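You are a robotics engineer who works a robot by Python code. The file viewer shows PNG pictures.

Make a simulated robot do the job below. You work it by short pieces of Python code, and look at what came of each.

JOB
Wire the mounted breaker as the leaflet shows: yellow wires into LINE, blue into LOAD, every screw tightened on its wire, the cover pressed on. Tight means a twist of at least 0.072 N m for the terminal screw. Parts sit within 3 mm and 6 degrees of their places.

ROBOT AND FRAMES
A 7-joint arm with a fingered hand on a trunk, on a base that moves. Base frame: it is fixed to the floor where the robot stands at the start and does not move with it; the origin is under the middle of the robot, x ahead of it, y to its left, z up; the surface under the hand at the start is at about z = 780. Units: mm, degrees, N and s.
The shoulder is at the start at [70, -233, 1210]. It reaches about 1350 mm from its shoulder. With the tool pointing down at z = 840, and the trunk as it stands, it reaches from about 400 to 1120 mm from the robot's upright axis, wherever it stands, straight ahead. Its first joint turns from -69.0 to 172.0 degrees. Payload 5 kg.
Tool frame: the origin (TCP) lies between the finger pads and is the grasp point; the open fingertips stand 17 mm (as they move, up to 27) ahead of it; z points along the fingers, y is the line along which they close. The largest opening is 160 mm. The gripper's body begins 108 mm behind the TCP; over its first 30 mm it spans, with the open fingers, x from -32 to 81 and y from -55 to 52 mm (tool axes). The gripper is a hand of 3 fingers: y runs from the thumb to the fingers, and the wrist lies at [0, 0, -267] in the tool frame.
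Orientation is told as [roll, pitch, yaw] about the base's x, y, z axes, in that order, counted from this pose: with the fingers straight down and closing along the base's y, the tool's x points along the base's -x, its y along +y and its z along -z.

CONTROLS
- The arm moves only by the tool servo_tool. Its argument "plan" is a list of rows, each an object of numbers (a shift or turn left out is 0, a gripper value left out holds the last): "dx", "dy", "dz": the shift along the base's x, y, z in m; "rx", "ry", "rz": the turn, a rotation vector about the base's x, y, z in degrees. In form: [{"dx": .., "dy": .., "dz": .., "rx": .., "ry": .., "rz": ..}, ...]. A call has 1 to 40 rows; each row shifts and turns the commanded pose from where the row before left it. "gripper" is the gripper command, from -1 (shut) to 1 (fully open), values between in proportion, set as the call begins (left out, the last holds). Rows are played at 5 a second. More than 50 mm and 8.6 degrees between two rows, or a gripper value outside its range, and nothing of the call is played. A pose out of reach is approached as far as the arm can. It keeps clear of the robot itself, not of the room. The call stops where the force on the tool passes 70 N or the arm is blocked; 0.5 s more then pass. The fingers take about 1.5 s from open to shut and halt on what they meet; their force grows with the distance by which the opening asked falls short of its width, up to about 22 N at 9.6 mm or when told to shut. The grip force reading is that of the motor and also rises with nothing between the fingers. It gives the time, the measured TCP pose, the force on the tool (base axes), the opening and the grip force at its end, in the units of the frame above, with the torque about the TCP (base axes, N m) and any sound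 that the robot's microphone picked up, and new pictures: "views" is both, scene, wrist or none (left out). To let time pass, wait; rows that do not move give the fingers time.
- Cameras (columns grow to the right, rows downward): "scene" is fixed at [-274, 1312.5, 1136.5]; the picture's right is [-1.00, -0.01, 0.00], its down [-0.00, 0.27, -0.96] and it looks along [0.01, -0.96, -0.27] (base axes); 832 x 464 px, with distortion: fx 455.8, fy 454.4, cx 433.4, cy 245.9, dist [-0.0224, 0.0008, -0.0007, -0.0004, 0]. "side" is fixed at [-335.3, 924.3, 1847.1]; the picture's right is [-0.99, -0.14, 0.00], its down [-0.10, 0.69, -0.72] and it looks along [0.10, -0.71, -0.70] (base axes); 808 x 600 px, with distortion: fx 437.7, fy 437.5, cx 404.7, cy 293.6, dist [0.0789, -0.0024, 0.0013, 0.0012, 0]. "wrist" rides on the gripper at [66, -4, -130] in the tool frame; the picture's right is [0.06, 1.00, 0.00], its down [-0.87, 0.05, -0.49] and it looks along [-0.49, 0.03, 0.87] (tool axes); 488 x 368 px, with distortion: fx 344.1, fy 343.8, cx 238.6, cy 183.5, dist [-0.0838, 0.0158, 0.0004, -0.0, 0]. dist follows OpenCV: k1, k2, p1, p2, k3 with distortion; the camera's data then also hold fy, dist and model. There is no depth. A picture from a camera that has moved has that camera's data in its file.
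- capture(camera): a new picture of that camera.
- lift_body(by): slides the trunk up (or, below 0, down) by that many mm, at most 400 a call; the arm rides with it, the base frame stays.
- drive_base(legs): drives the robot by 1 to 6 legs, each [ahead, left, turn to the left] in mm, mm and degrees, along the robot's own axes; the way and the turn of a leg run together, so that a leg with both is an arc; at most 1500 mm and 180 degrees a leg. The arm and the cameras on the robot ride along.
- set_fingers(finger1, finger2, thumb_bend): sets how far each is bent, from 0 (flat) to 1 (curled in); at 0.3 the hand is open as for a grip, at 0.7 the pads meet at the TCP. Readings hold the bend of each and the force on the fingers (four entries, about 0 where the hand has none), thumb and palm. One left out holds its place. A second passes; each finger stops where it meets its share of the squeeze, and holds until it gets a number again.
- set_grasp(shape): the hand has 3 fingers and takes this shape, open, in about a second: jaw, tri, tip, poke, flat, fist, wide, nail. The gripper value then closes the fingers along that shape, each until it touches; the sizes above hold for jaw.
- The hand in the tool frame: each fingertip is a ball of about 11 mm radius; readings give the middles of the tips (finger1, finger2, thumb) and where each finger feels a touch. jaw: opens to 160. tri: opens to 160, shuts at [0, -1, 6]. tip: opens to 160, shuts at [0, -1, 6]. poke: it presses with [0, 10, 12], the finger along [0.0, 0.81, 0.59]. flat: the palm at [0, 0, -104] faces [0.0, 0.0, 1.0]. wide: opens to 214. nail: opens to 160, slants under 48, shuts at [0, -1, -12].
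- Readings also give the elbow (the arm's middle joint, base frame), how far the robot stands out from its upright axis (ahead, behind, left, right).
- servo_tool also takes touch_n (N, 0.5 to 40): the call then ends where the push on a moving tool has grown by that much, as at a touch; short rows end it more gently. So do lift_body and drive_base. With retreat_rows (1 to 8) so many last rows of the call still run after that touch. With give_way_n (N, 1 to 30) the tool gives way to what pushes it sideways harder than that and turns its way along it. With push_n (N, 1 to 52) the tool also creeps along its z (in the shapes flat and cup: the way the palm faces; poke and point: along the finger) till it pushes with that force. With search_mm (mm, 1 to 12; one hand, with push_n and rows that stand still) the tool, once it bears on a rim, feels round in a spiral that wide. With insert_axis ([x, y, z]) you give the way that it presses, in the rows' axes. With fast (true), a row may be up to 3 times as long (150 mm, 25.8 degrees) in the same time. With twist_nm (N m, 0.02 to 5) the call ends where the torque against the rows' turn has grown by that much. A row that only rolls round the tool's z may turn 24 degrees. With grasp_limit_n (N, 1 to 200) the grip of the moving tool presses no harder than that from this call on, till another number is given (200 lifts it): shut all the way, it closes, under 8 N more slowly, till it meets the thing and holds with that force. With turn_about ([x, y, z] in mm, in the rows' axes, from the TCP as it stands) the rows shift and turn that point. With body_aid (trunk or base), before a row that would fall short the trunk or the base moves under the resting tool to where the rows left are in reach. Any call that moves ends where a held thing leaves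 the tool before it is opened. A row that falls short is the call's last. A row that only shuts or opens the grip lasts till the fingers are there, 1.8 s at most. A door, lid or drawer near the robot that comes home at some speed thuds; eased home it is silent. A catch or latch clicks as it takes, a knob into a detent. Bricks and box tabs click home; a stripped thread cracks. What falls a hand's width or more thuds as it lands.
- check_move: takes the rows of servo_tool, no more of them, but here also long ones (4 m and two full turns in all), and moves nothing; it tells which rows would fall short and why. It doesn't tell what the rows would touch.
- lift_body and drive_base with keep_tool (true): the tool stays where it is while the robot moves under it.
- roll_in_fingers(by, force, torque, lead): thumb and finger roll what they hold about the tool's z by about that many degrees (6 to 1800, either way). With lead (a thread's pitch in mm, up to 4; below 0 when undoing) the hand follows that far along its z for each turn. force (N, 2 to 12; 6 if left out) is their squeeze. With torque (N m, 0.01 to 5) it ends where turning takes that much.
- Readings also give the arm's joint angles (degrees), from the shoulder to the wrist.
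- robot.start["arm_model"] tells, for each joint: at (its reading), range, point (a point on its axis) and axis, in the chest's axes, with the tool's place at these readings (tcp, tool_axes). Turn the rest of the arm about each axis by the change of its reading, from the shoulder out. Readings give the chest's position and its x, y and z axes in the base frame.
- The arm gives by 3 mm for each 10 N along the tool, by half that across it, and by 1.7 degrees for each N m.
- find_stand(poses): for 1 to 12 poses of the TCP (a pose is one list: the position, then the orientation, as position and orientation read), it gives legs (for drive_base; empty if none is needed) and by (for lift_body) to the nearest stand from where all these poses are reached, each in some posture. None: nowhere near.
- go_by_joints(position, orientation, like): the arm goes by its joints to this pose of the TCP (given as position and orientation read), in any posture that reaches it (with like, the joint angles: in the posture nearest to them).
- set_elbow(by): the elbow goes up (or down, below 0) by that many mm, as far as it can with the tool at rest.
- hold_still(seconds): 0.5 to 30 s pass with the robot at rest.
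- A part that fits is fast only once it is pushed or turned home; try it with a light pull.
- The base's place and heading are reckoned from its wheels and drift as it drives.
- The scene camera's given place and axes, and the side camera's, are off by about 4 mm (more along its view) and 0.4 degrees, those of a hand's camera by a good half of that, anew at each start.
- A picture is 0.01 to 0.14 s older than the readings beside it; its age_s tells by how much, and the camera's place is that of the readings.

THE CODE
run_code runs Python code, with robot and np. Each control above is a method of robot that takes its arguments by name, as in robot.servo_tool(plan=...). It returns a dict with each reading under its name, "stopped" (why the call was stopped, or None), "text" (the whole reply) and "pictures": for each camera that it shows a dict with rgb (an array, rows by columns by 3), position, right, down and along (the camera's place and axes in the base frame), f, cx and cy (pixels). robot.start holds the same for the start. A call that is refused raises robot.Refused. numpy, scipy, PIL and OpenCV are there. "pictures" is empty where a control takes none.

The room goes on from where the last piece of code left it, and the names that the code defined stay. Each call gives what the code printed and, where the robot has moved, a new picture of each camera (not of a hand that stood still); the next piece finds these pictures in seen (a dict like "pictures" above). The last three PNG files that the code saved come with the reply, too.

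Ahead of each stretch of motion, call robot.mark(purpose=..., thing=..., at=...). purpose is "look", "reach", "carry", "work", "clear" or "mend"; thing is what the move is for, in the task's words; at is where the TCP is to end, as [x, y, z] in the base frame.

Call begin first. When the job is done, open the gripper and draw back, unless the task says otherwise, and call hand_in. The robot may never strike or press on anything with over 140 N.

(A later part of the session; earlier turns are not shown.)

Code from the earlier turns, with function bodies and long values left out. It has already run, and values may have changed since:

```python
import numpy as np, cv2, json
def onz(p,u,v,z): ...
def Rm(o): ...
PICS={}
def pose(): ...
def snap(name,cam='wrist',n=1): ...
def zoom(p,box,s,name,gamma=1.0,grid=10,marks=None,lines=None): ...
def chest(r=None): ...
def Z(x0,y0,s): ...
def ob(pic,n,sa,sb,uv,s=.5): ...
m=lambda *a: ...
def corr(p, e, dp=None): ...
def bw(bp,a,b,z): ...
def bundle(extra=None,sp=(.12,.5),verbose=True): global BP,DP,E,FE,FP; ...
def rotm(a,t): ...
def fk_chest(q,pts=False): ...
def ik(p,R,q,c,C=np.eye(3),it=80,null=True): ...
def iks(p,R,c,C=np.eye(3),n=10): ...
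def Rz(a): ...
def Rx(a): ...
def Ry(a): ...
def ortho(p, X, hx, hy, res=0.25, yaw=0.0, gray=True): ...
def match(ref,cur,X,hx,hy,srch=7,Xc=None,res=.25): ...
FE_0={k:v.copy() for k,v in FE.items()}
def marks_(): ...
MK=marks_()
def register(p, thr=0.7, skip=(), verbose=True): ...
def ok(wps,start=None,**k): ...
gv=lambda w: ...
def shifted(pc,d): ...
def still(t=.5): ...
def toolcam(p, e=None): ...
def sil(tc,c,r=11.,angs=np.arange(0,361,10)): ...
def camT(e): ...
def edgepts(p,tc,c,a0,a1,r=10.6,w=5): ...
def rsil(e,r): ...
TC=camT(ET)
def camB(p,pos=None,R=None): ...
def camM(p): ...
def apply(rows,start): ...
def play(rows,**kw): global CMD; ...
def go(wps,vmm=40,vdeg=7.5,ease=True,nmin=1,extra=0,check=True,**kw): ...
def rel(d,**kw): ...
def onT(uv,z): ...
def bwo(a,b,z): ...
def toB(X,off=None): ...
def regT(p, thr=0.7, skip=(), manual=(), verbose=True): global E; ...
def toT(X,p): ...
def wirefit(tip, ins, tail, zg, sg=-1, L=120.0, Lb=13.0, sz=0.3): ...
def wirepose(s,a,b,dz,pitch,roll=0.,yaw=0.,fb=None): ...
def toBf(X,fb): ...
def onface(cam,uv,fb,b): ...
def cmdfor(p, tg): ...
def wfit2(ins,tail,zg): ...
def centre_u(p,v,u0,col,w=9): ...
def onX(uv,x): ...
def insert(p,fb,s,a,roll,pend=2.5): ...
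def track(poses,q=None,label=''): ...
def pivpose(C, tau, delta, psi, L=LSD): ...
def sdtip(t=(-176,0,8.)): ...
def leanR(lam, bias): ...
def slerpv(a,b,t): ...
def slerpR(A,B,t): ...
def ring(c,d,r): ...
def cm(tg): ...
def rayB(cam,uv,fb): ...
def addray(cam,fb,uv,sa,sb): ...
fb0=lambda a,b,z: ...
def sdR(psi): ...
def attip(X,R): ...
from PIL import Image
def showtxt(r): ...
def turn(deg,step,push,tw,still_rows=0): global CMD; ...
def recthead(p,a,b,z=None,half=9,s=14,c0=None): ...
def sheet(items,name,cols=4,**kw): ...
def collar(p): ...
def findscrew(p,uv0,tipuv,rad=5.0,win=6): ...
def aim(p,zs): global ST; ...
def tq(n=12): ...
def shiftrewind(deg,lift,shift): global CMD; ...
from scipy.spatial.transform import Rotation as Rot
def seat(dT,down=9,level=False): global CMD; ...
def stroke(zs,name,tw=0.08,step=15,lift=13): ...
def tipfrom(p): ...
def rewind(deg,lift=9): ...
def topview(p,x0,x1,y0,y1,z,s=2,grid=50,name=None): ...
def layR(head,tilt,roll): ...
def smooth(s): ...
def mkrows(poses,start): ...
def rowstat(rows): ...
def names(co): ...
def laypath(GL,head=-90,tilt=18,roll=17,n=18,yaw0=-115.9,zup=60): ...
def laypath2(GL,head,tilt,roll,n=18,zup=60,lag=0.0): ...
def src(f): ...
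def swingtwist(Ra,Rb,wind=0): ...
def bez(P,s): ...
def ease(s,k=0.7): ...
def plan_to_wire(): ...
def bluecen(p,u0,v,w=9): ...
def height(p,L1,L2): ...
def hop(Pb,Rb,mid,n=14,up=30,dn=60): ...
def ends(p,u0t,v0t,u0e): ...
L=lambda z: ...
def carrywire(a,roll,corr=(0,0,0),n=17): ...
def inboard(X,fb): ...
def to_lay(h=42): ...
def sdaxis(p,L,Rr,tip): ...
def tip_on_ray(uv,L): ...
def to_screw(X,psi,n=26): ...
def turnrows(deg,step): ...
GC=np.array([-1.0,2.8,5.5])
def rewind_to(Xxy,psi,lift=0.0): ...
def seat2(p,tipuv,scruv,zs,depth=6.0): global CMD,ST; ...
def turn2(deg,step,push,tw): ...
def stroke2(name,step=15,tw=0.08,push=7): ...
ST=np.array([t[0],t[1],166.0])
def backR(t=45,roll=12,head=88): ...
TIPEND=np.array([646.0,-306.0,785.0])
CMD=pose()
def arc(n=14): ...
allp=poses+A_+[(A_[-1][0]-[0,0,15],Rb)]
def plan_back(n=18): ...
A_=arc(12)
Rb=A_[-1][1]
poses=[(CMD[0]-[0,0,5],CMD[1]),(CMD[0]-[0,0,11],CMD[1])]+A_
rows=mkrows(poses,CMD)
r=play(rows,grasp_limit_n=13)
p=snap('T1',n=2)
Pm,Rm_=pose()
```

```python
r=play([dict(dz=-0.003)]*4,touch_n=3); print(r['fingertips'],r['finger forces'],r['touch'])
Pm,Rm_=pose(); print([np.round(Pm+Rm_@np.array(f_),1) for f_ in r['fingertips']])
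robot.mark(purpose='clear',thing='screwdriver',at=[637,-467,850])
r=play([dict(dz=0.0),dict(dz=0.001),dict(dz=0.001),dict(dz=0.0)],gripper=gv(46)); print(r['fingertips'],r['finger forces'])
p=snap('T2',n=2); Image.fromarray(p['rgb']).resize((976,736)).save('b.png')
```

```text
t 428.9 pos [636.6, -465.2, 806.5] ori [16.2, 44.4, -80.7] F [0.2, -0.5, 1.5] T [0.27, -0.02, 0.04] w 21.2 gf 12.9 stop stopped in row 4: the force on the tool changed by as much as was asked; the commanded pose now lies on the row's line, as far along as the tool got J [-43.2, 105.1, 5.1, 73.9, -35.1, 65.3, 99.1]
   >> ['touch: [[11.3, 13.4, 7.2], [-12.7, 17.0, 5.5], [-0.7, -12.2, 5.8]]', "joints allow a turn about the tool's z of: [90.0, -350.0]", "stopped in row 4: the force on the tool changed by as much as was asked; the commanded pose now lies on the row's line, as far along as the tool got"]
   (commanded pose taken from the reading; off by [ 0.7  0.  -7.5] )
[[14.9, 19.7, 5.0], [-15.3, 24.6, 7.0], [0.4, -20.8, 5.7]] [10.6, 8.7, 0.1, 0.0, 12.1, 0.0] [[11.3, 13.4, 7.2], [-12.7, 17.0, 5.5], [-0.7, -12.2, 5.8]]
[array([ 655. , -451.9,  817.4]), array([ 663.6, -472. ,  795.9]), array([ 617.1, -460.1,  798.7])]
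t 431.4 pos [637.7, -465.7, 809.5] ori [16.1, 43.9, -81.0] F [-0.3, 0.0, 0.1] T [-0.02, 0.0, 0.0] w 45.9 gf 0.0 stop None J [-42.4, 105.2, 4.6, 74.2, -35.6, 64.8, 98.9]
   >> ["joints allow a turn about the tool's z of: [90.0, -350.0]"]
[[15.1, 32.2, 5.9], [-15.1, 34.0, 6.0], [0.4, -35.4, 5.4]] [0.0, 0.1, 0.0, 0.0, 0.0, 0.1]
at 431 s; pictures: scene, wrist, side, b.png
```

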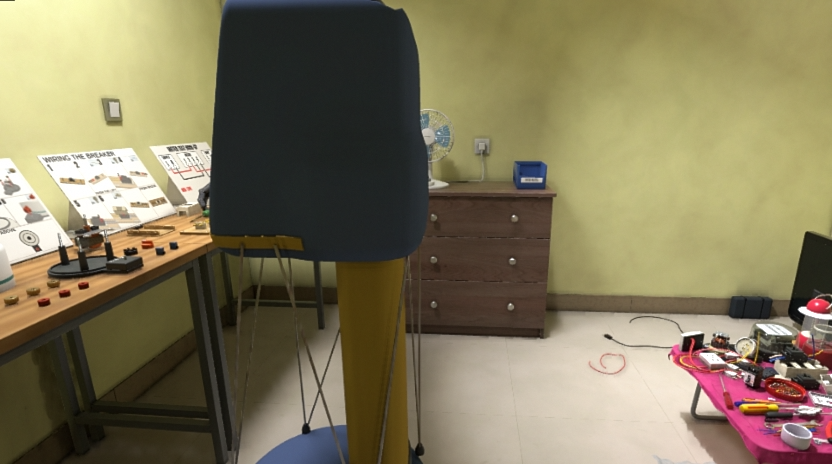

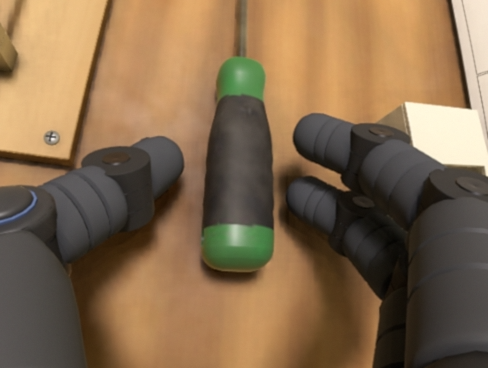

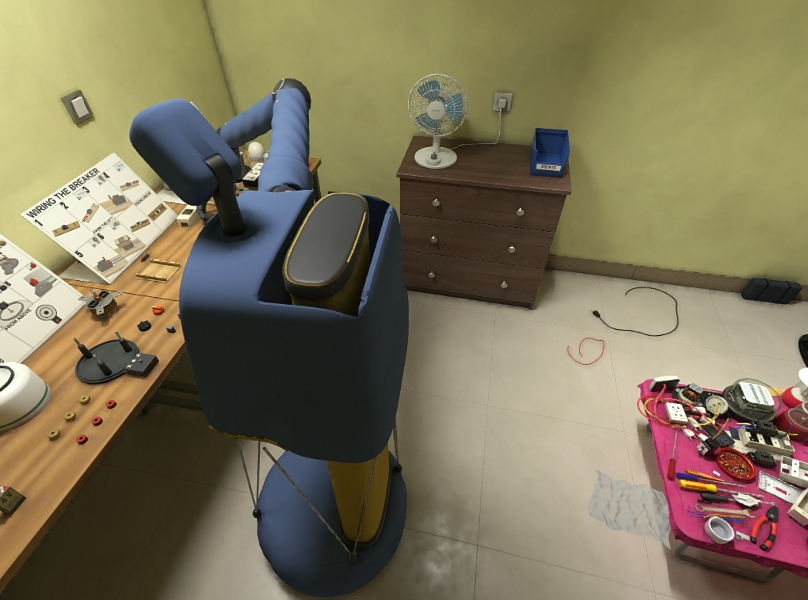

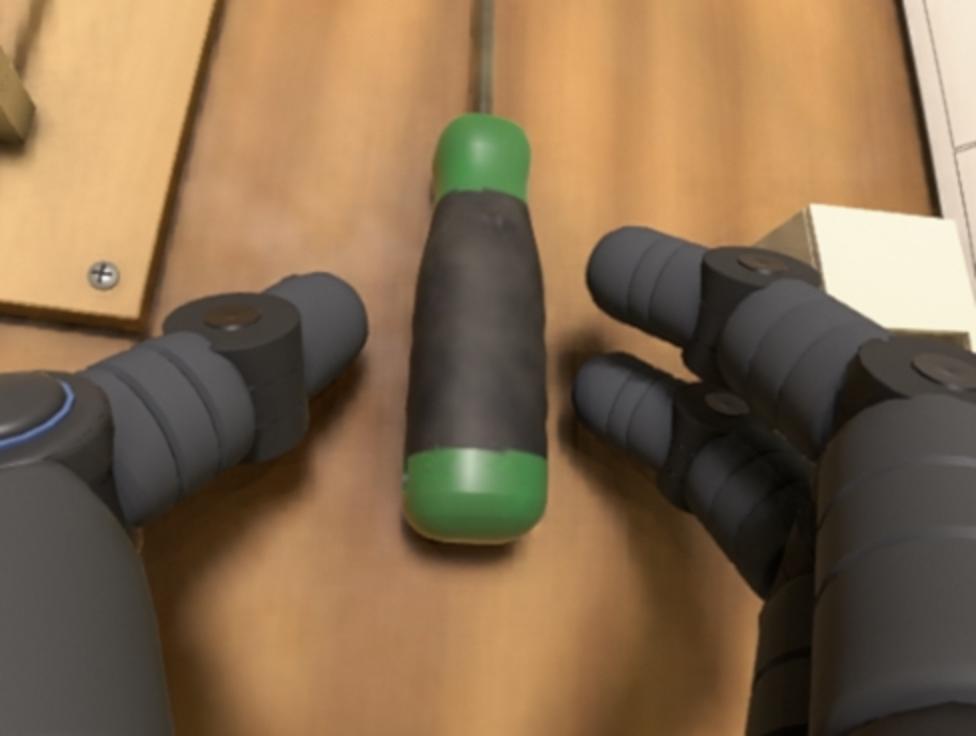

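```python
def to_cover(n=13):
    Pa,Ra=CMD; Pb=np.array([741.0,-478.5,868.0]); Rb=Rm([0,0,-87.3])
    f,ang,tw=swingtwist(Ra,Rb); print(ang,tw)
    poses=[(Pa+[0,0,z],Ra) for z in (6,18,34)]
    A=poses[-1][0]
    for i in range(1,n+1):
        s=ease(i/n,0.6)
        poses.append((bez([A,A+[0,0,50],Pb+[-20,0,45],Pb],s),f(smooth(s/0.9),smooth(s/0.9))))
    return poses
poses=to_cover(); rows=mkrows(poses,CMD); print(rowstat(rows))
txt=robot.check_move(plan=rows+[dict(dz=-0.065)])['text']; print(txt)
if txt.startswith('every') and rowstat(rows)[1]<8.6:
    robot.mark(purpose='reach',thing='cover',at=[743,-478,810])
    r=play(rows[:3]); r=play(rows[3:],gripper=gv(68)); print(r['fingertips'])
    p=snap('C0',n=3); Image.fromarray(p['rgb']).resize((976,736)).save('a.png')
Image.fromarray(PICS['L1']['rgb']).resize((1464,1104),Image.BICUBIC).save('b.png')
```

```text
46.67753881859778 -0.048026967924683195
(np.float64(18.0), np.float64(9.4), 16)
every row is in reach
fingertips at the last pose, as now bent (base frame): [[774.0, -463.0, 797.0], [776.0, -493.0, 797.0], [707.0, -481.0, 798.0]]
at 431 s; pictures: scene, wrist, side, b.png
```

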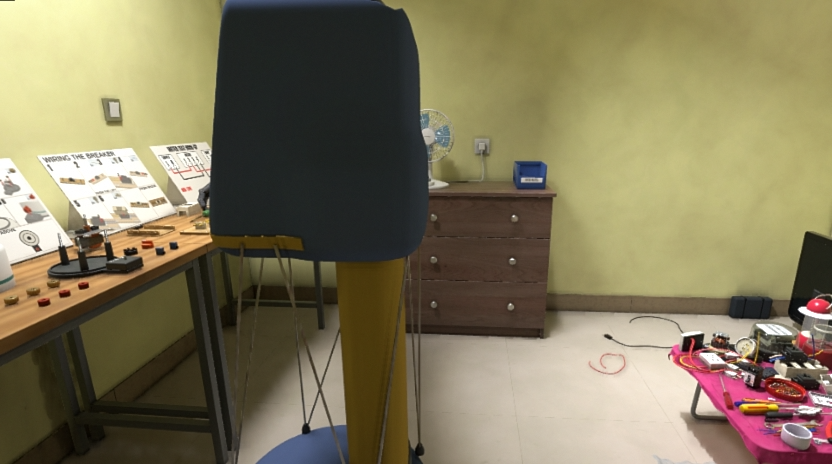

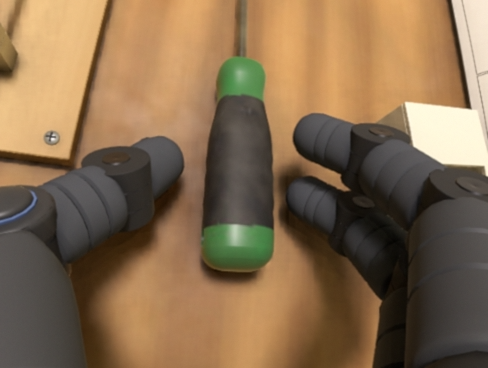

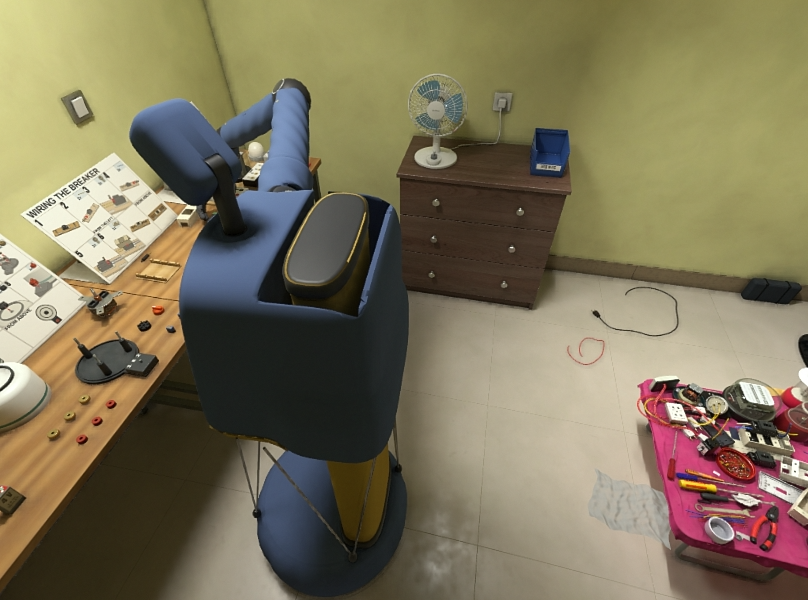

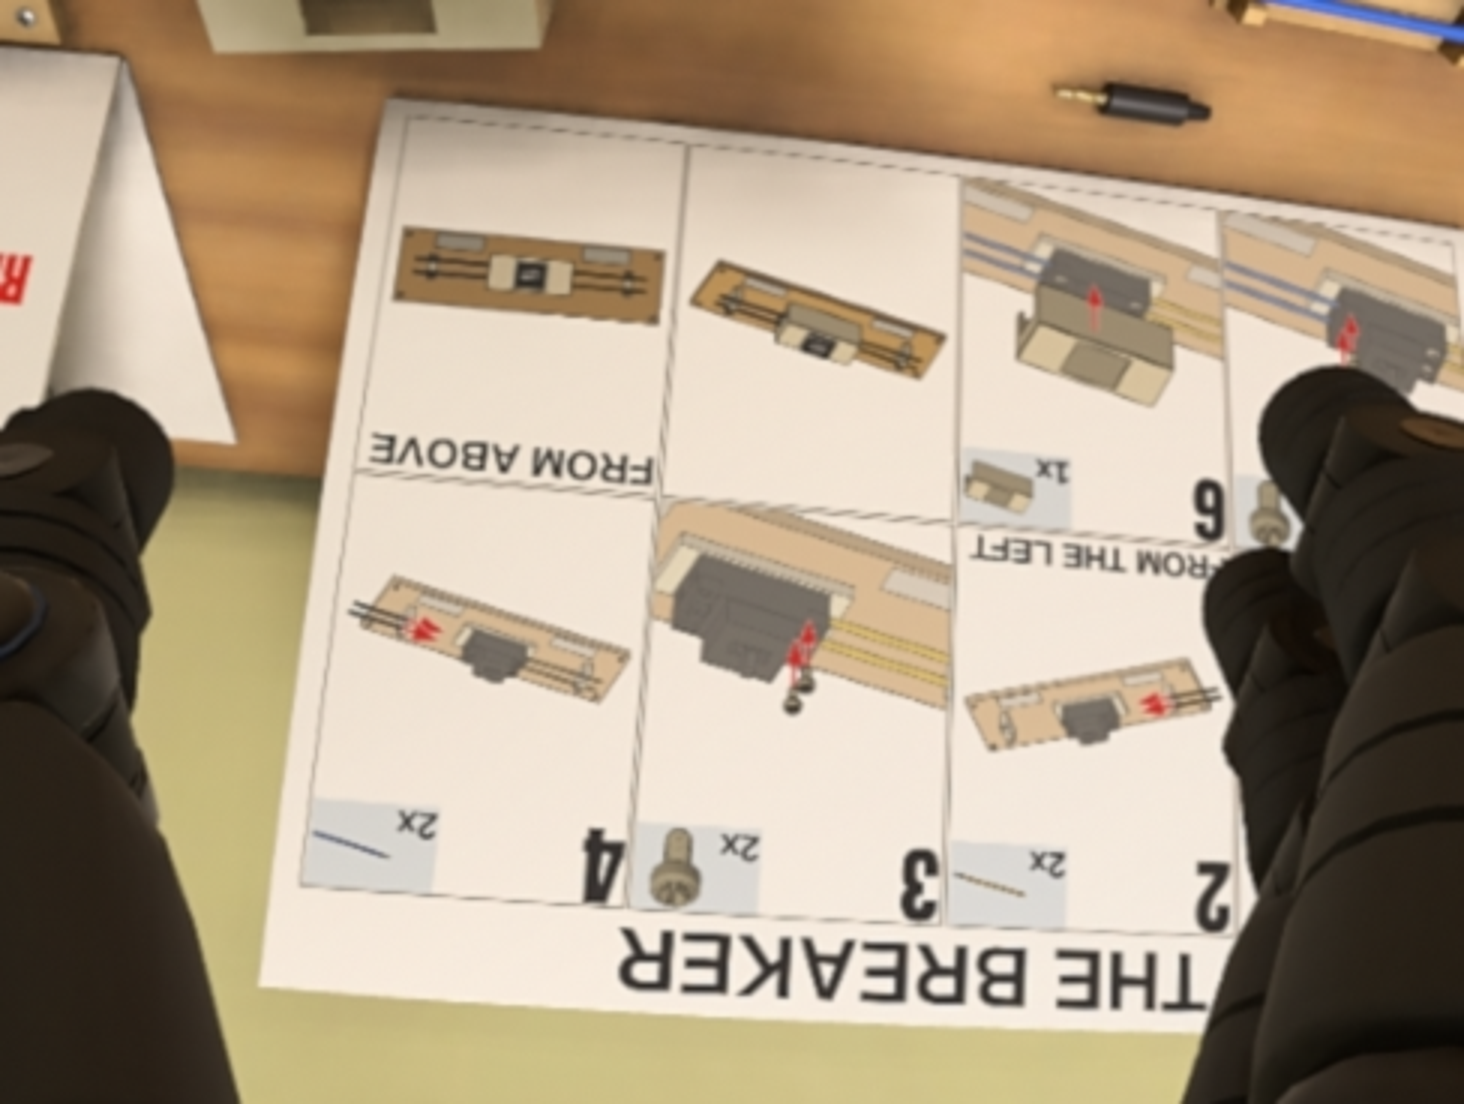

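```python
poses=to_cover(15); rows=mkrows(poses,CMD); print(rowstat(rows))
robot.mark(purpose='reach',thing='cover',at=[743,-478,810])
r=play(rows[:3]); r=play(rows[3:],gripper=gv(68)); print(r['fingertips'])
p=snap('C0',n=3); Image.fromarray(p['rgb']).resize((976,736)).save('a.png')
```

```text
46.67753881859778 -0.048026967924683195
(np.float64(16.0), np.float64(8.1), 18)
t 432.4 pos [637.6, -465.2, 843.6] ori [16.1, 43.9, -81.1] F [-0.1, -0.2, 0.1] T [0.01, -0.01, 0.02] w 45.8 gf 0.1 stop None J [-35.9, 105.7, 1.1, 75.1, -39.8, 65.3, 97.5]
   >> ["joints allow a turn about the tool's z of: [90.0, -350.0]"]
t 435.8 pos [740.7, -480.0, 868.3] ori [0.3, -0.9, -86.9] F [-0.1, 0.3, 0.3] T [-0.03, 0.01, 0.01] w 67.3 gf 0.0 stop None J [-43.0, 128.7, 4.0, 82.8, -46.9, 31.1, 109.9]
   >> ["joints allow a turn about the tool's z of: [70.0, -300.0]"]
[[15.8, 43.6, 6.5], [-14.7, 44.1, 5.8], [0.5, -46.3, 5.4]]
at 436 s; pictures: scene, wrist, side, a.png
```

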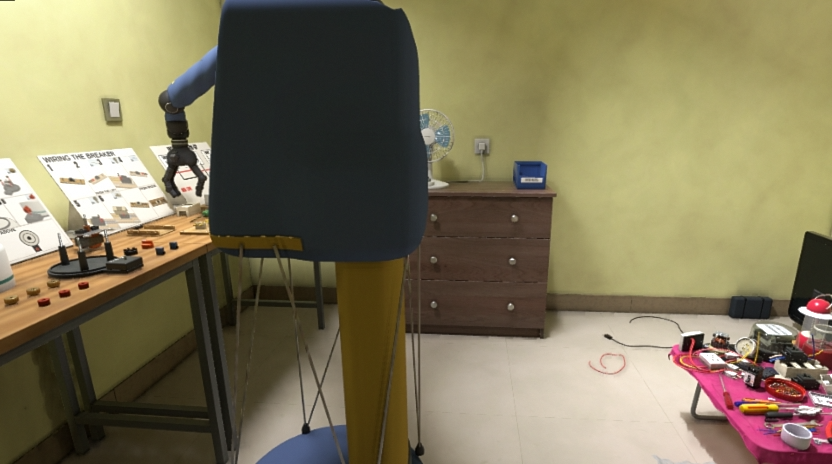

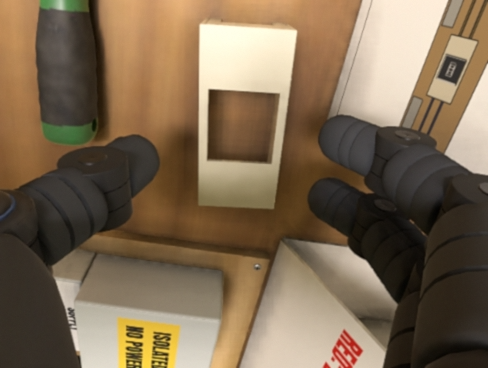

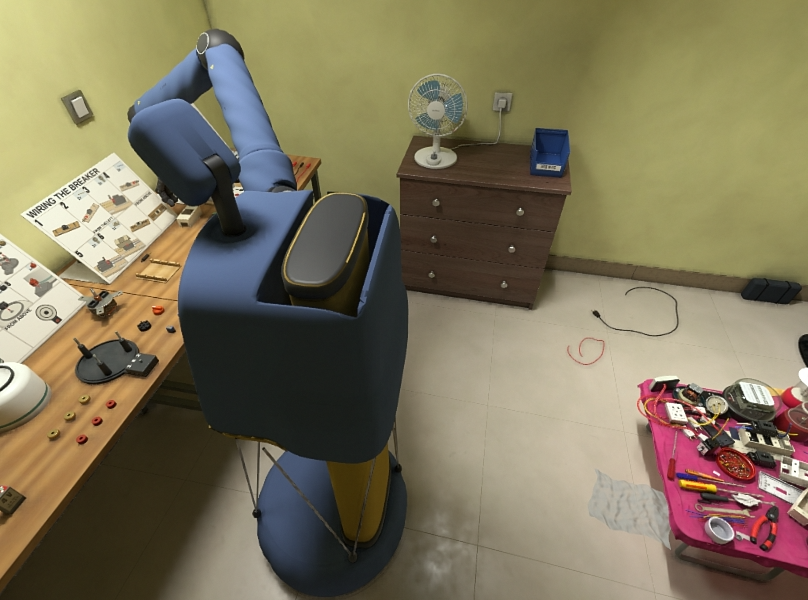

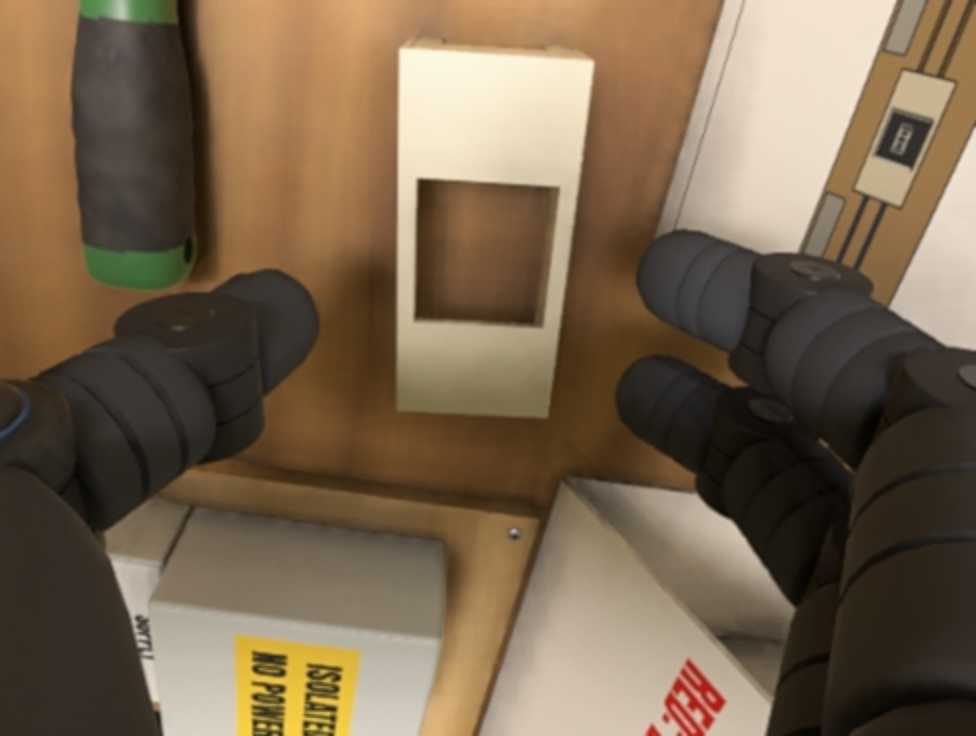

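```python
from scipy.ndimage import map_coordinates
def edgepts(p,a,b,n=14,w=3.5,t0=0.1,t1=0.9,ch=None):
    im=p['rgb'].astype(float); g=im.mean(2) if ch is None else im@np.array(ch,float)
    a,b=np.array(a,float),np.array(b,float); d=(b-a)/np.linalg.norm(b-a); nn=np.array([-d[1],d[0]]); out=[]
    ss=np.arange(-w,w+.01,0.1)
    for t_ in np.linspace(t0,t1,n):
        c=a+(b-a)*t_; prof=0
        for o in (-1,0,1):
            P=c+o*d+ss[:,None]*nn; prof=prof+map_coordinates(g,[P[:,1],P[:,0]],order=3,mode='nearest')
        gr=np.abs(np.gradient(prof)); k=np.argmax(gr); m=gr>0.6*gr[k]; m&=abs(ss-ss[k])<1.5
        out.append(c+nn*np.sum(ss[m]*gr[m])/np.sum(gr[m]))
    return np.array(out)
def quad(p,C,z,**kw):
    c=camB(p); L=[]
    for i in range(4):
        e=edgepts(p,C[i],C[(i+1)%4],**kw); X=np.array([onz(c,u,v,z)[:2] for u,v in e]); m=X.mean(0); d=np.linalg.svd(X-m)[2][0]; L.append((m,d,np.std((X-m)@[-d[1],d[0]])))
    K=[]
    for i in range(4):
        (m1,d1,_),(m2,d2,_)=L[i-1],L[i]; t_=np.linalg.solve(np.array([d1,-d2]).T,m2-m1); K.append(m1+t_[0]*d1)
    K=np.array(K); print('corners',np.round(K,1).tolist(),'sides',np.round([np.linalg.norm(K[i]-K[(i+1)%4]) for i in range(4)],2),'centre',np.round(K.mean(0),2),'dirs',np.round([(np.degrees(np.arctan2(l[1][1],l[1][0]))+45)%90-45 for l in L],2),'rms',np.round([l[2] for l in L],2))
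    return K
p=PICS['C0']
KO=quad(p,[(199.3,24),(296.5,29.5),(274,208.5),(198.3,205)],820.5,ch=(0,0.3,1))
KW=quad(p,[(208.3,89.3),(279.6,93.3),(271,162.7),(207,159.7)],820.5,ch=(0,0.3,1),w=2.5)
zoom(p,(185,5,310,45),8,'a.png')
c_=camB(p); print([np.round(onz(c_,u,v,782.3),1) for u,v in [(207,18.5),(222,19),(273,22),(289,24)]])
```

```text
corners [[716.2, -428.9], [762.8, -426.4], [768.5, -529.8], [721.7, -532.3]] sides [ 46.66 103.49  46.87 103.59] centre [ 742.29 -479.35] dirs [3.04 3.16 3.16 3.04] rms [0.05 0.04 0.06 0.04]
corners [[722.8, -459.7], [759.7, -457.8], [761.9, -498.9], [725.0, -500.1]] sides [36.91 41.13 36.87 40.44] centre [ 742.34 -479.11] dirs [2.86 3.   1.78 3.07] rms [0.03 0.04 0.21 0.03]
[array([ 717.1, -429.6,  782.3]), array([ 725.6, -428.9,  782.3]), array([ 754.9, -427.1,  782.3]), array([ 764.3, -427.1,  782.3])]
at 436 s; pictures: a.png
```

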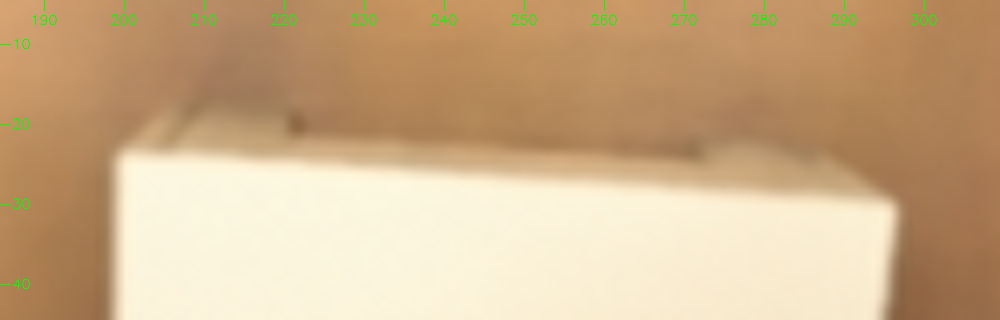

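```python
cc=KO.mean(0)
tg=(np.array([cc[0]+0.6,cc[1],814.0]),Rm([0,0,-86.9]))
Pb,Rb=cmdfor(PICS['C0'],tg); Pa,Ra=CMD; f_,_,_=swingtwist(Ra,Rb)
poses=[]
for s,sl in [(0.08,0.4),(0.25,0.8),(0.48,1),(0.7,1),(0.87,1),(0.97,1),(1,1)]:
    P_=Pa+(Pb-Pa)*np.array([sl,sl,s]); poses.append((P_,f_(sl,sl)))
r=play(mkrows(poses,CMD),gripper=gv(62))
p=snap('C1',n=2)
print(r['finger forces'])
if max(r['finger forces'])<1 and abs(r['force'][2])<2.5:
    r=play([dict(dx=0.0)]*4,gripper=-1,grasp_limit_n=18); print(r['fingertips'],r['finger forces'],r['touch'])
    p=snap('C2',n=3)
Image.fromarray(np.hstack([PICS['C1']['rgb'],p['rgb']])).resize((1464,552)).save('a.png')
```

```text
t 437.5 pos [743.0, -478.7, 814.3] ori [-0.1, 0.4, -87.0] F [0.1, -0.1, -0.2] T [-0.05, 0.0, 0.0] w 61.7 gf 0.0 stop None J [-48.7, 128.2, 5.4, 81.0, -42.9, 30.8, 111.0]
   >> ["joints allow a turn about the tool's z of: [70.0, -310.0]"]
[0.0, 0.1, 0.0, 0.1, 0.0, 0.0]
t 439.5 pos [742.9, -478.6, 814.5] ori [0.0, 0.4, -87.1] F [-0.1, -0.8, 0.7] T [0.0, 0.0, -0.02] w 43.1 gf 18.5 stop None J [-48.6, 128.2, 5.4, 81.1, -42.9, 30.7, 111.1]
   >> ['mean force: [-0.01, -0.06, 0.04]', 'touch: [[14.8, 24.0, 6.8], [-15.1, 23.8, 7.0], [0.2, -22.4, 4.6]]', "joints allow a turn about the tool's z of: [70.0, -310.0]"]
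[[15.3, 32.0, 6.0], [-15.5, 31.6, 6.6], [0.5, -31.9, 3.7]] [8.1, 8.2, 0.1, 0.0, 16.4, 0.1] [[14.8, 24.0, 6.8], [-15.1, 23.8, 7.0], [0.2, -22.4, 4.6]]
at 440 s; pictures: scene, wrist, side, a.png
```

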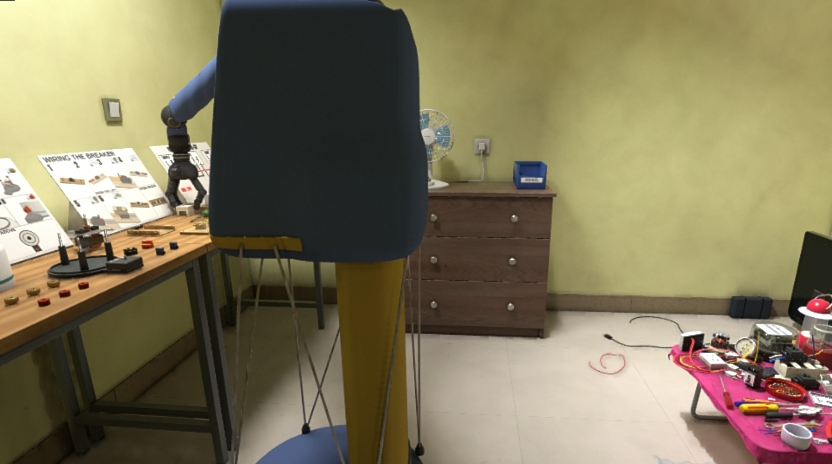

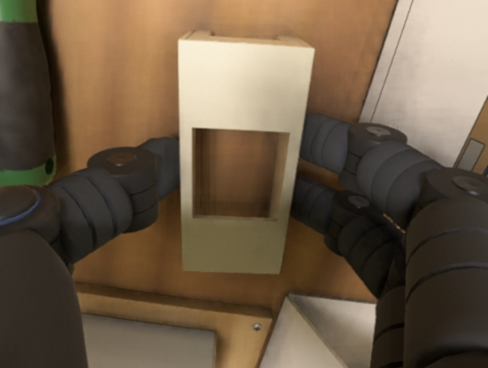

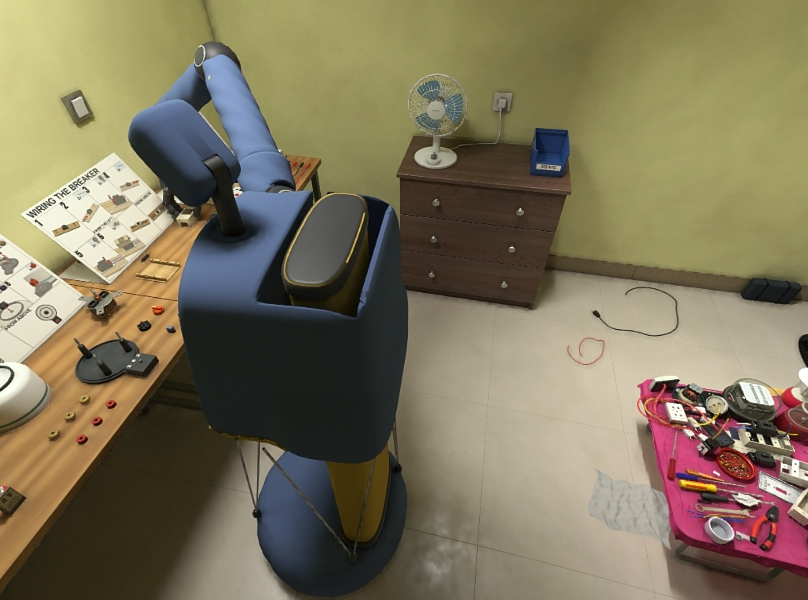

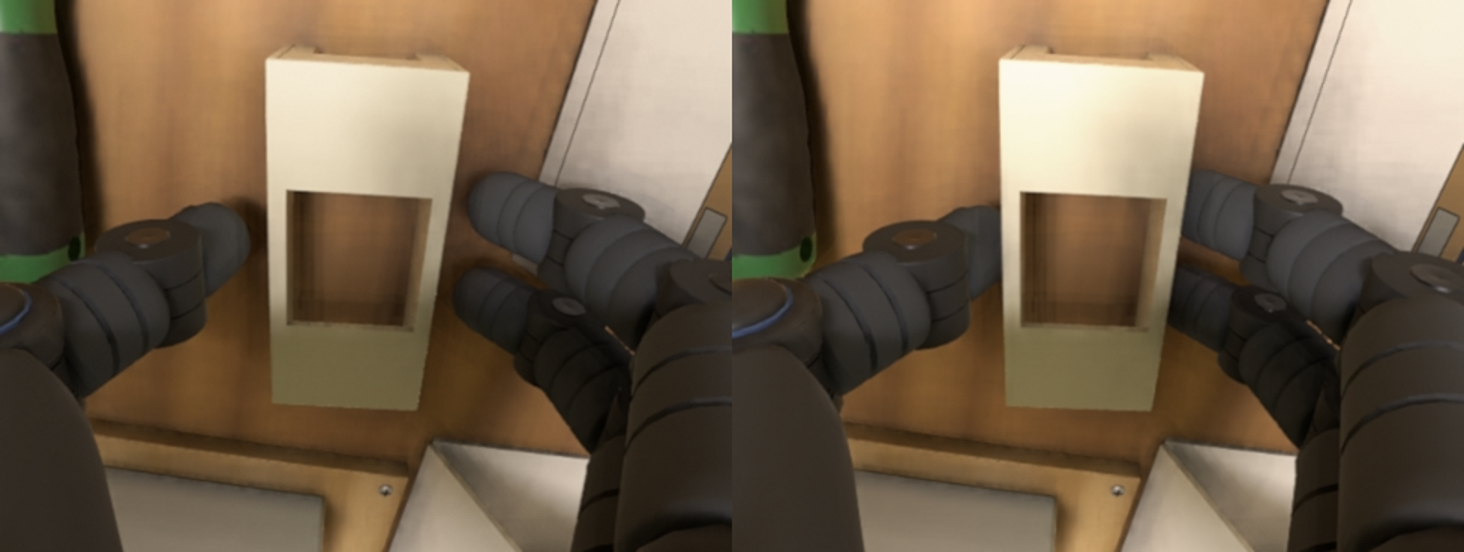

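```python
def to_breaker(n=16):
    Pa,Ra=CMD; c0=bwo(0,0,800); Pb=np.array([c0[0],c0[1],896.0]); Rb=Rm([0,0,-94.07])
    f,ang,tw=swingtwist(Ra,Rb)
    poses=[(Pa+[0,0,z],Ra) for z in (4,14,30)]
    A=poses[-1][0]
    for i in range(1,n+1):
        s=ease(i/n,0.65)
        poses.append((bez([A,A+[0,0,75],(A+Pb)/2+[0,0,70],Pb+[0,0,25],Pb],s),f(smooth(s),smooth(s))))
    return poses
poses=to_breaker(); rows=mkrows(poses,CMD); print(rowstat(rows),[np.round(p_).tolist() for p_,R_ in poses[::2]])
txt=robot.check_move(plan=rows+[dict(dz=-0.08)])['text']; print(txt)
if txt.startswith('every') and rowstat(rows)[0]<50:
    robot.mark(purpose='carry',thing='cover onto the breaker',at=[527,-291,823])
    r=play(rows); print(r['fingertips'],r['finger forces'])
    p=snap('C3',n=3); Image.fromarray(p['rgb']).resize((976,736)).save('a.png')
```

```text
(np.float64(43.5), np.float64(1.0), 19) [[743.0, -478.0, 818.0], [743.0, -478.0, 844.0], [742.0, -476.0, 858.0], [731.0, -467.0, 881.0], [696.0, -437.0, 907.0], [635.0, -384.0, 921.0], [574.0, -332.0, 919.0], [540.0, -302.0, 909.0], [529.0, -293.0, 901.0], [527.0, -291.0, 896.0]]
every row is in reach
fingertips at the last pose, as now bent (base frame): [[561.0, -279.0, 810.0], [559.0, -309.0, 810.0], [496.0, -290.0, 812.0]]
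t 444.3 pos [527.6, -292.1, 895.4] ori [0.0, -0.9, -93.6] F [-0.1, 0.3, -0.8] T [-0.03, 0.0, -0.03] w 43.0 gf 18.0 stop None J [-12.2, 121.1, -8.0, 124.7, -56.0, 12.3, 133.7]
   >> ['touch: [[13.8, 23.3, 5.8], [-15.0, 24.0, 5.4], [-0.1, -23.2, 4.0]]', "joints allow a turn about the tool's z of: [40.0, -310.0]"]
[[15.3, 32.0, 6.0], [-15.5, 31.6, 6.6], [0.5, -31.9, 3.7]] [8.2, 8.1, 0.0, 0.0, 16.4, 0.0]
at 444 s; pictures: scene, wrist, side, a.png
```

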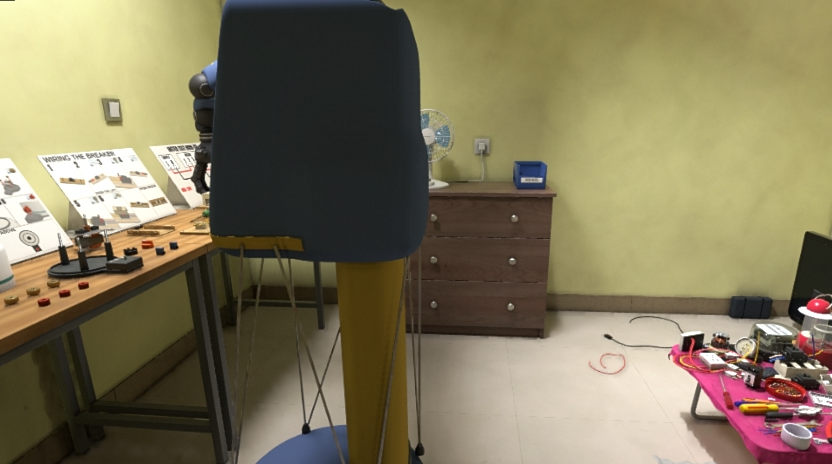

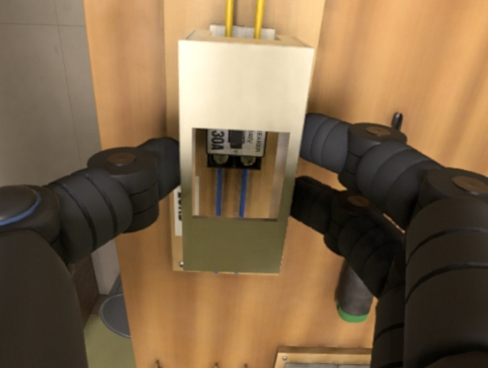

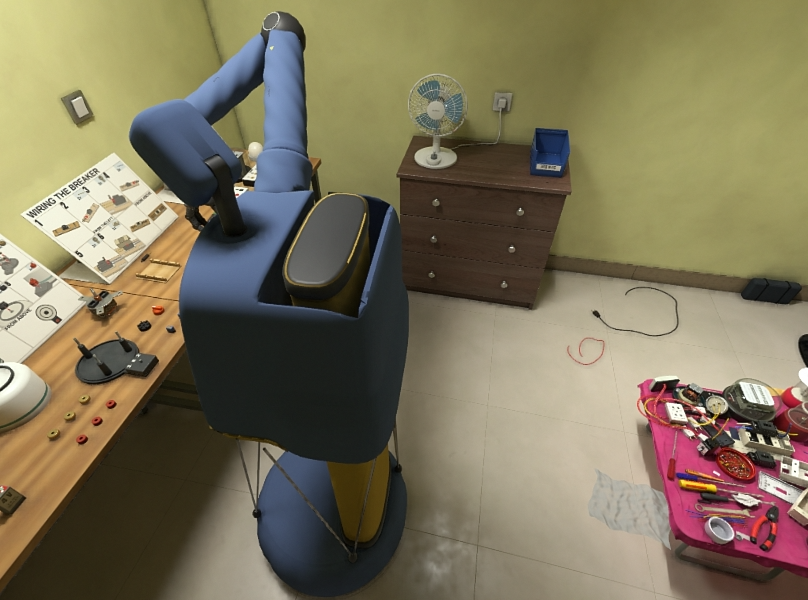

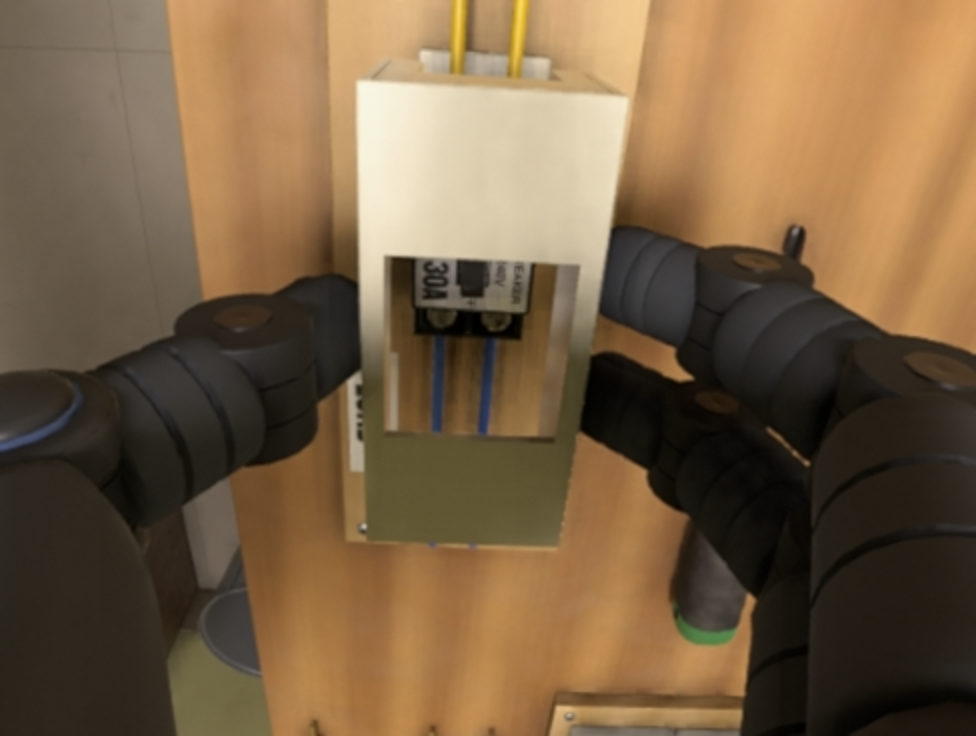

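```python
from scipy.optimize import least_squares
def fitcover(p,O,Wd,x0=None,dims=(103.5,46.75,41.1,36.9)):
    # cover frame = tool-like axes; top face at z=0
    E_=[]
    for i in range(4): E_.append(('o',i,edgepts(p,O[i],O[(i+1)%4],ch=(0,0.3,1),w=2.5)))
    for i in (0,1,3): E_.append(('w',i,edgepts(p,Wd[i],Wd[(i+1)%4],ch=(0.3,0.3,0.4),w=2,t0=0.08,t1=0.92)))
    c0=np.array(TC['position'])
    def res(x):
        Rc=Rot.from_rotvec(np.radians(x[3:6])).as_matrix(); n=Rc[:,2]; out=[]
        for kind,i,e in E_:
            L_,W_=(dims[0],dims[1]) if kind=='o' else (x[6],x[7])
            for uv in e:
                d=onT(uv,0.0)-c0; X=c0+d*((x[:3]-c0)@n)/(d@n); q_=Rc.T@(X-x[:3])
                out.append([q_[0]-L_/2,q_[1]-W_/2,q_[0]+L_/2,q_[1]+W_/2][i]/0.1)
        return np.r_[out,x[3]/0.3,(x[4]-0.0)/0.5]
    s=least_squares(res,[0,0,-6,0,0,0,41.1,36.9],loss='soft_l1'); print('cover',np.round(s.x,2),'rms',np.round(np.median(abs(s.fun))*0.1,3)); return s.x
O_=[(178.6,40.2),(313.6,48),(279,273.2),(183,270.5)]; W_=[(192,128),(289.3,132.5),(277,218.3),(192,215.5)]
xc2=fitcover(PICS['C2'],O_,W_); xc3=fitcover(PICS['C3'],O_,W_)
p=PICS['C3']
zoom(p,(195,10,290,50),10,'a.png'); zoom(p,(195,122,280,178),11,'b.png',gamma=0.6)
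print(FE_0 if not isinstance(FE_0,dict) else {k:np.round(v,1) for k,v in FE_0.items()})
```

```text
cover [ 0.29 -0.43 -6.53  0.93 -0.66  0.05 41.14 37.11] rms 0.038
cover [ 0.11 -0.36 -6.29  1.12 -0.3   0.02 41.37 37.35] rms 0.054
{'plateT': array([ 20.1,  49.1, 800.5]), 'plateB': array([ 19.8,  49.1, 792.4]), 'brkB': array([ 17.6,  36.6, 800.6]), 'shT': array([ 17.3,  36.6, 823.6]), 'humpB': array([ 17. ,  18.5, 823.6]), 'label': array([ 17. ,  19.2, 840.3]), 'hole': array([  9. ,  36.6, 809.9]), 'screw': array([  9. ,  28.7, 826. ]), 'slot': array([  9.1, 121.8, 808.2]), 'gO': array([  5.3, 126.8, 816.2]), 'gI': array([  5.3, 116.7, 816.2]), 'bs': array([ 40.9, 155.7, 793. ]), 'bc': array([ 49.3, 164.6, 792.4])}
at 444 s; pictures: a.png, b.png
```

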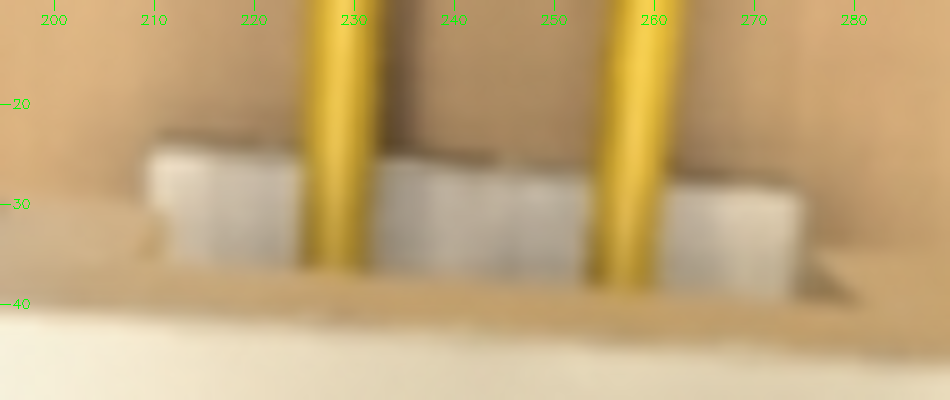

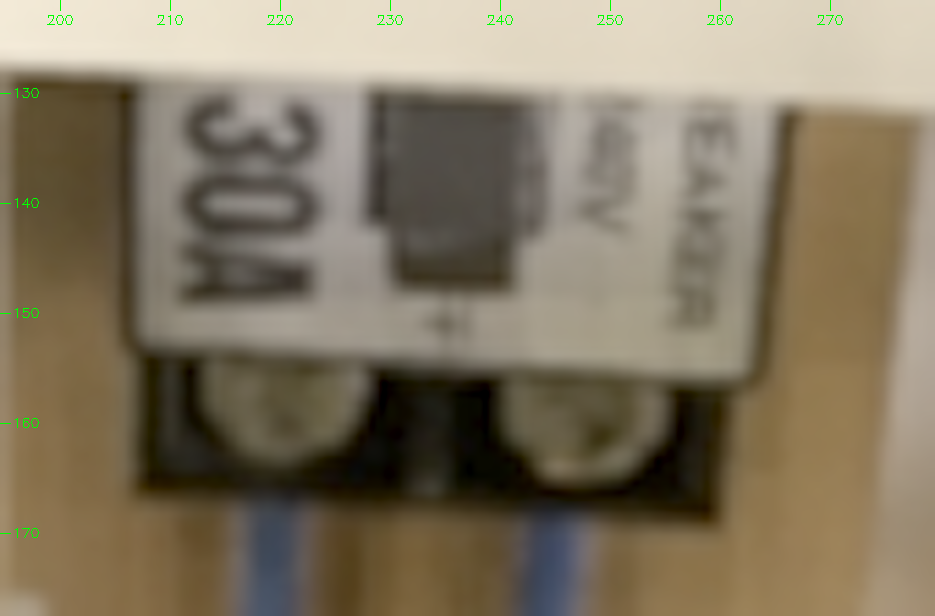

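```python
p=PICS['C3']
man=[((-20.1,49.1,800.5),(209.4,24.2)),((20.1,49.1,800.5),(275.2,28.6)),((-17,-19.2,840.3),(207.0,153.8)),((17,-19.2,840.3),(263.3,156.5)),((-17.3,-36.6,823.6),(206.7,166.3)),((17.3,-36.6,823.6),(259.9,169.0))]
ALL=[m[0] for m in MK]
fb,off=regT(p,manual=man,skip=ALL)
CT=np.array([0.2,-0.4,-6.4])
def coverstate(p,fb):
    Rp=Rm(p['ori']); f=lambda X:inboard(p['tcp']+Rp@X,fb)
    top=f(CT); e1=f(CT+[50,0,0]); e2=f(CT+[-50,0,0]); bot=f(CT+[0,0,38.3])
    print('top',np.round(top,2),'bottom',np.round(bot,2),'ends',np.round(e1,2),np.round(e2,2)); return top
coverstate(p,fb)
```

```text
offset [-0.21  1.93 -2.98 -0.    0.04  0.27] n 6 res [ 0.  -0.2  0.  -0.  -0.2 -0.3  0.   0.3  1.2 -0.  -0.3  0.2]
top [  0.32   1.92 904.78] bottom [  0.34   1.32 866.48] ends [  0.14  51.91 904.  ] [  0.49 -48.08 905.56]
at 444 s; pictures: none, as the robot has not moved
```

```python
def coverpose(fb,ztop,da=0,db=0):
    o=fb(0,0,0); ea=fb(1,0,0)-o; yaw=np.degrees(np.arctan2(ea[1],ea[0]))
    R=Rm([0,0,yaw-90]); return fb(da,db,ztop)-R@CT,R
Pb,Rb=cmdfor(p,coverpose(fb,848.0)); Pa,Ra=CMD; f_,ang,tw=swingtwist(Ra,Rb); print(Pb-Pa,ang,tw)
Rb=f_(0.8,0.8)
f_,ang,tw=swingtwist(Ra,Rb)
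poses=[]
for s,sl in [(0.06,0.5),(0.18,1),(0.34,1),(0.48,1)]: poses.append((Pa+(Pb-Pa)*np.array([sl,sl,s]),f_(sl,sl)))
poses+=[(Pa+(Pb-Pa)*np.array([1,1,s]),Rb) for s in (0.58,0.67,0.76,0.85,0.93,1.0)]
r=play(mkrows(poses,CMD),touch_n=3); print(r['finger forces'])
p=snap('C4',n=3); Image.fromarray(p['rgb']).resize((976,736)).save('a.png'); zoom(p,(180,115,300,230),8,'b.png',gamma=0.7)
```

```text
[ -0.47  -1.8  -56.78] 0.9000000000000002 0.19809541926308424
t 447.1 pos [526.2, -294.5, 839.7] ori [0.3, -0.2, -94.2] F [0.5, 0.2, -0.1] T [-0.01, 0.01, 0.0] w 41.8 gf 18.3 stop None J [-17.6, 117.8, -7.7, 123.6, -53.5, 7.5, 133.1]
   >> ['touch: [[14.2, 22.7, 6.1], [-15.6, 22.7, 5.7], [0.1, -24.2, 5.2]]', "joints allow a turn about the tool's z of: [40.0, -310.0]"]
[8.0, 8.0, 0.0, 0.0, 16.0, 0.1]
at 447 s; pictures: scene, wrist, side, a.png, b.png
```

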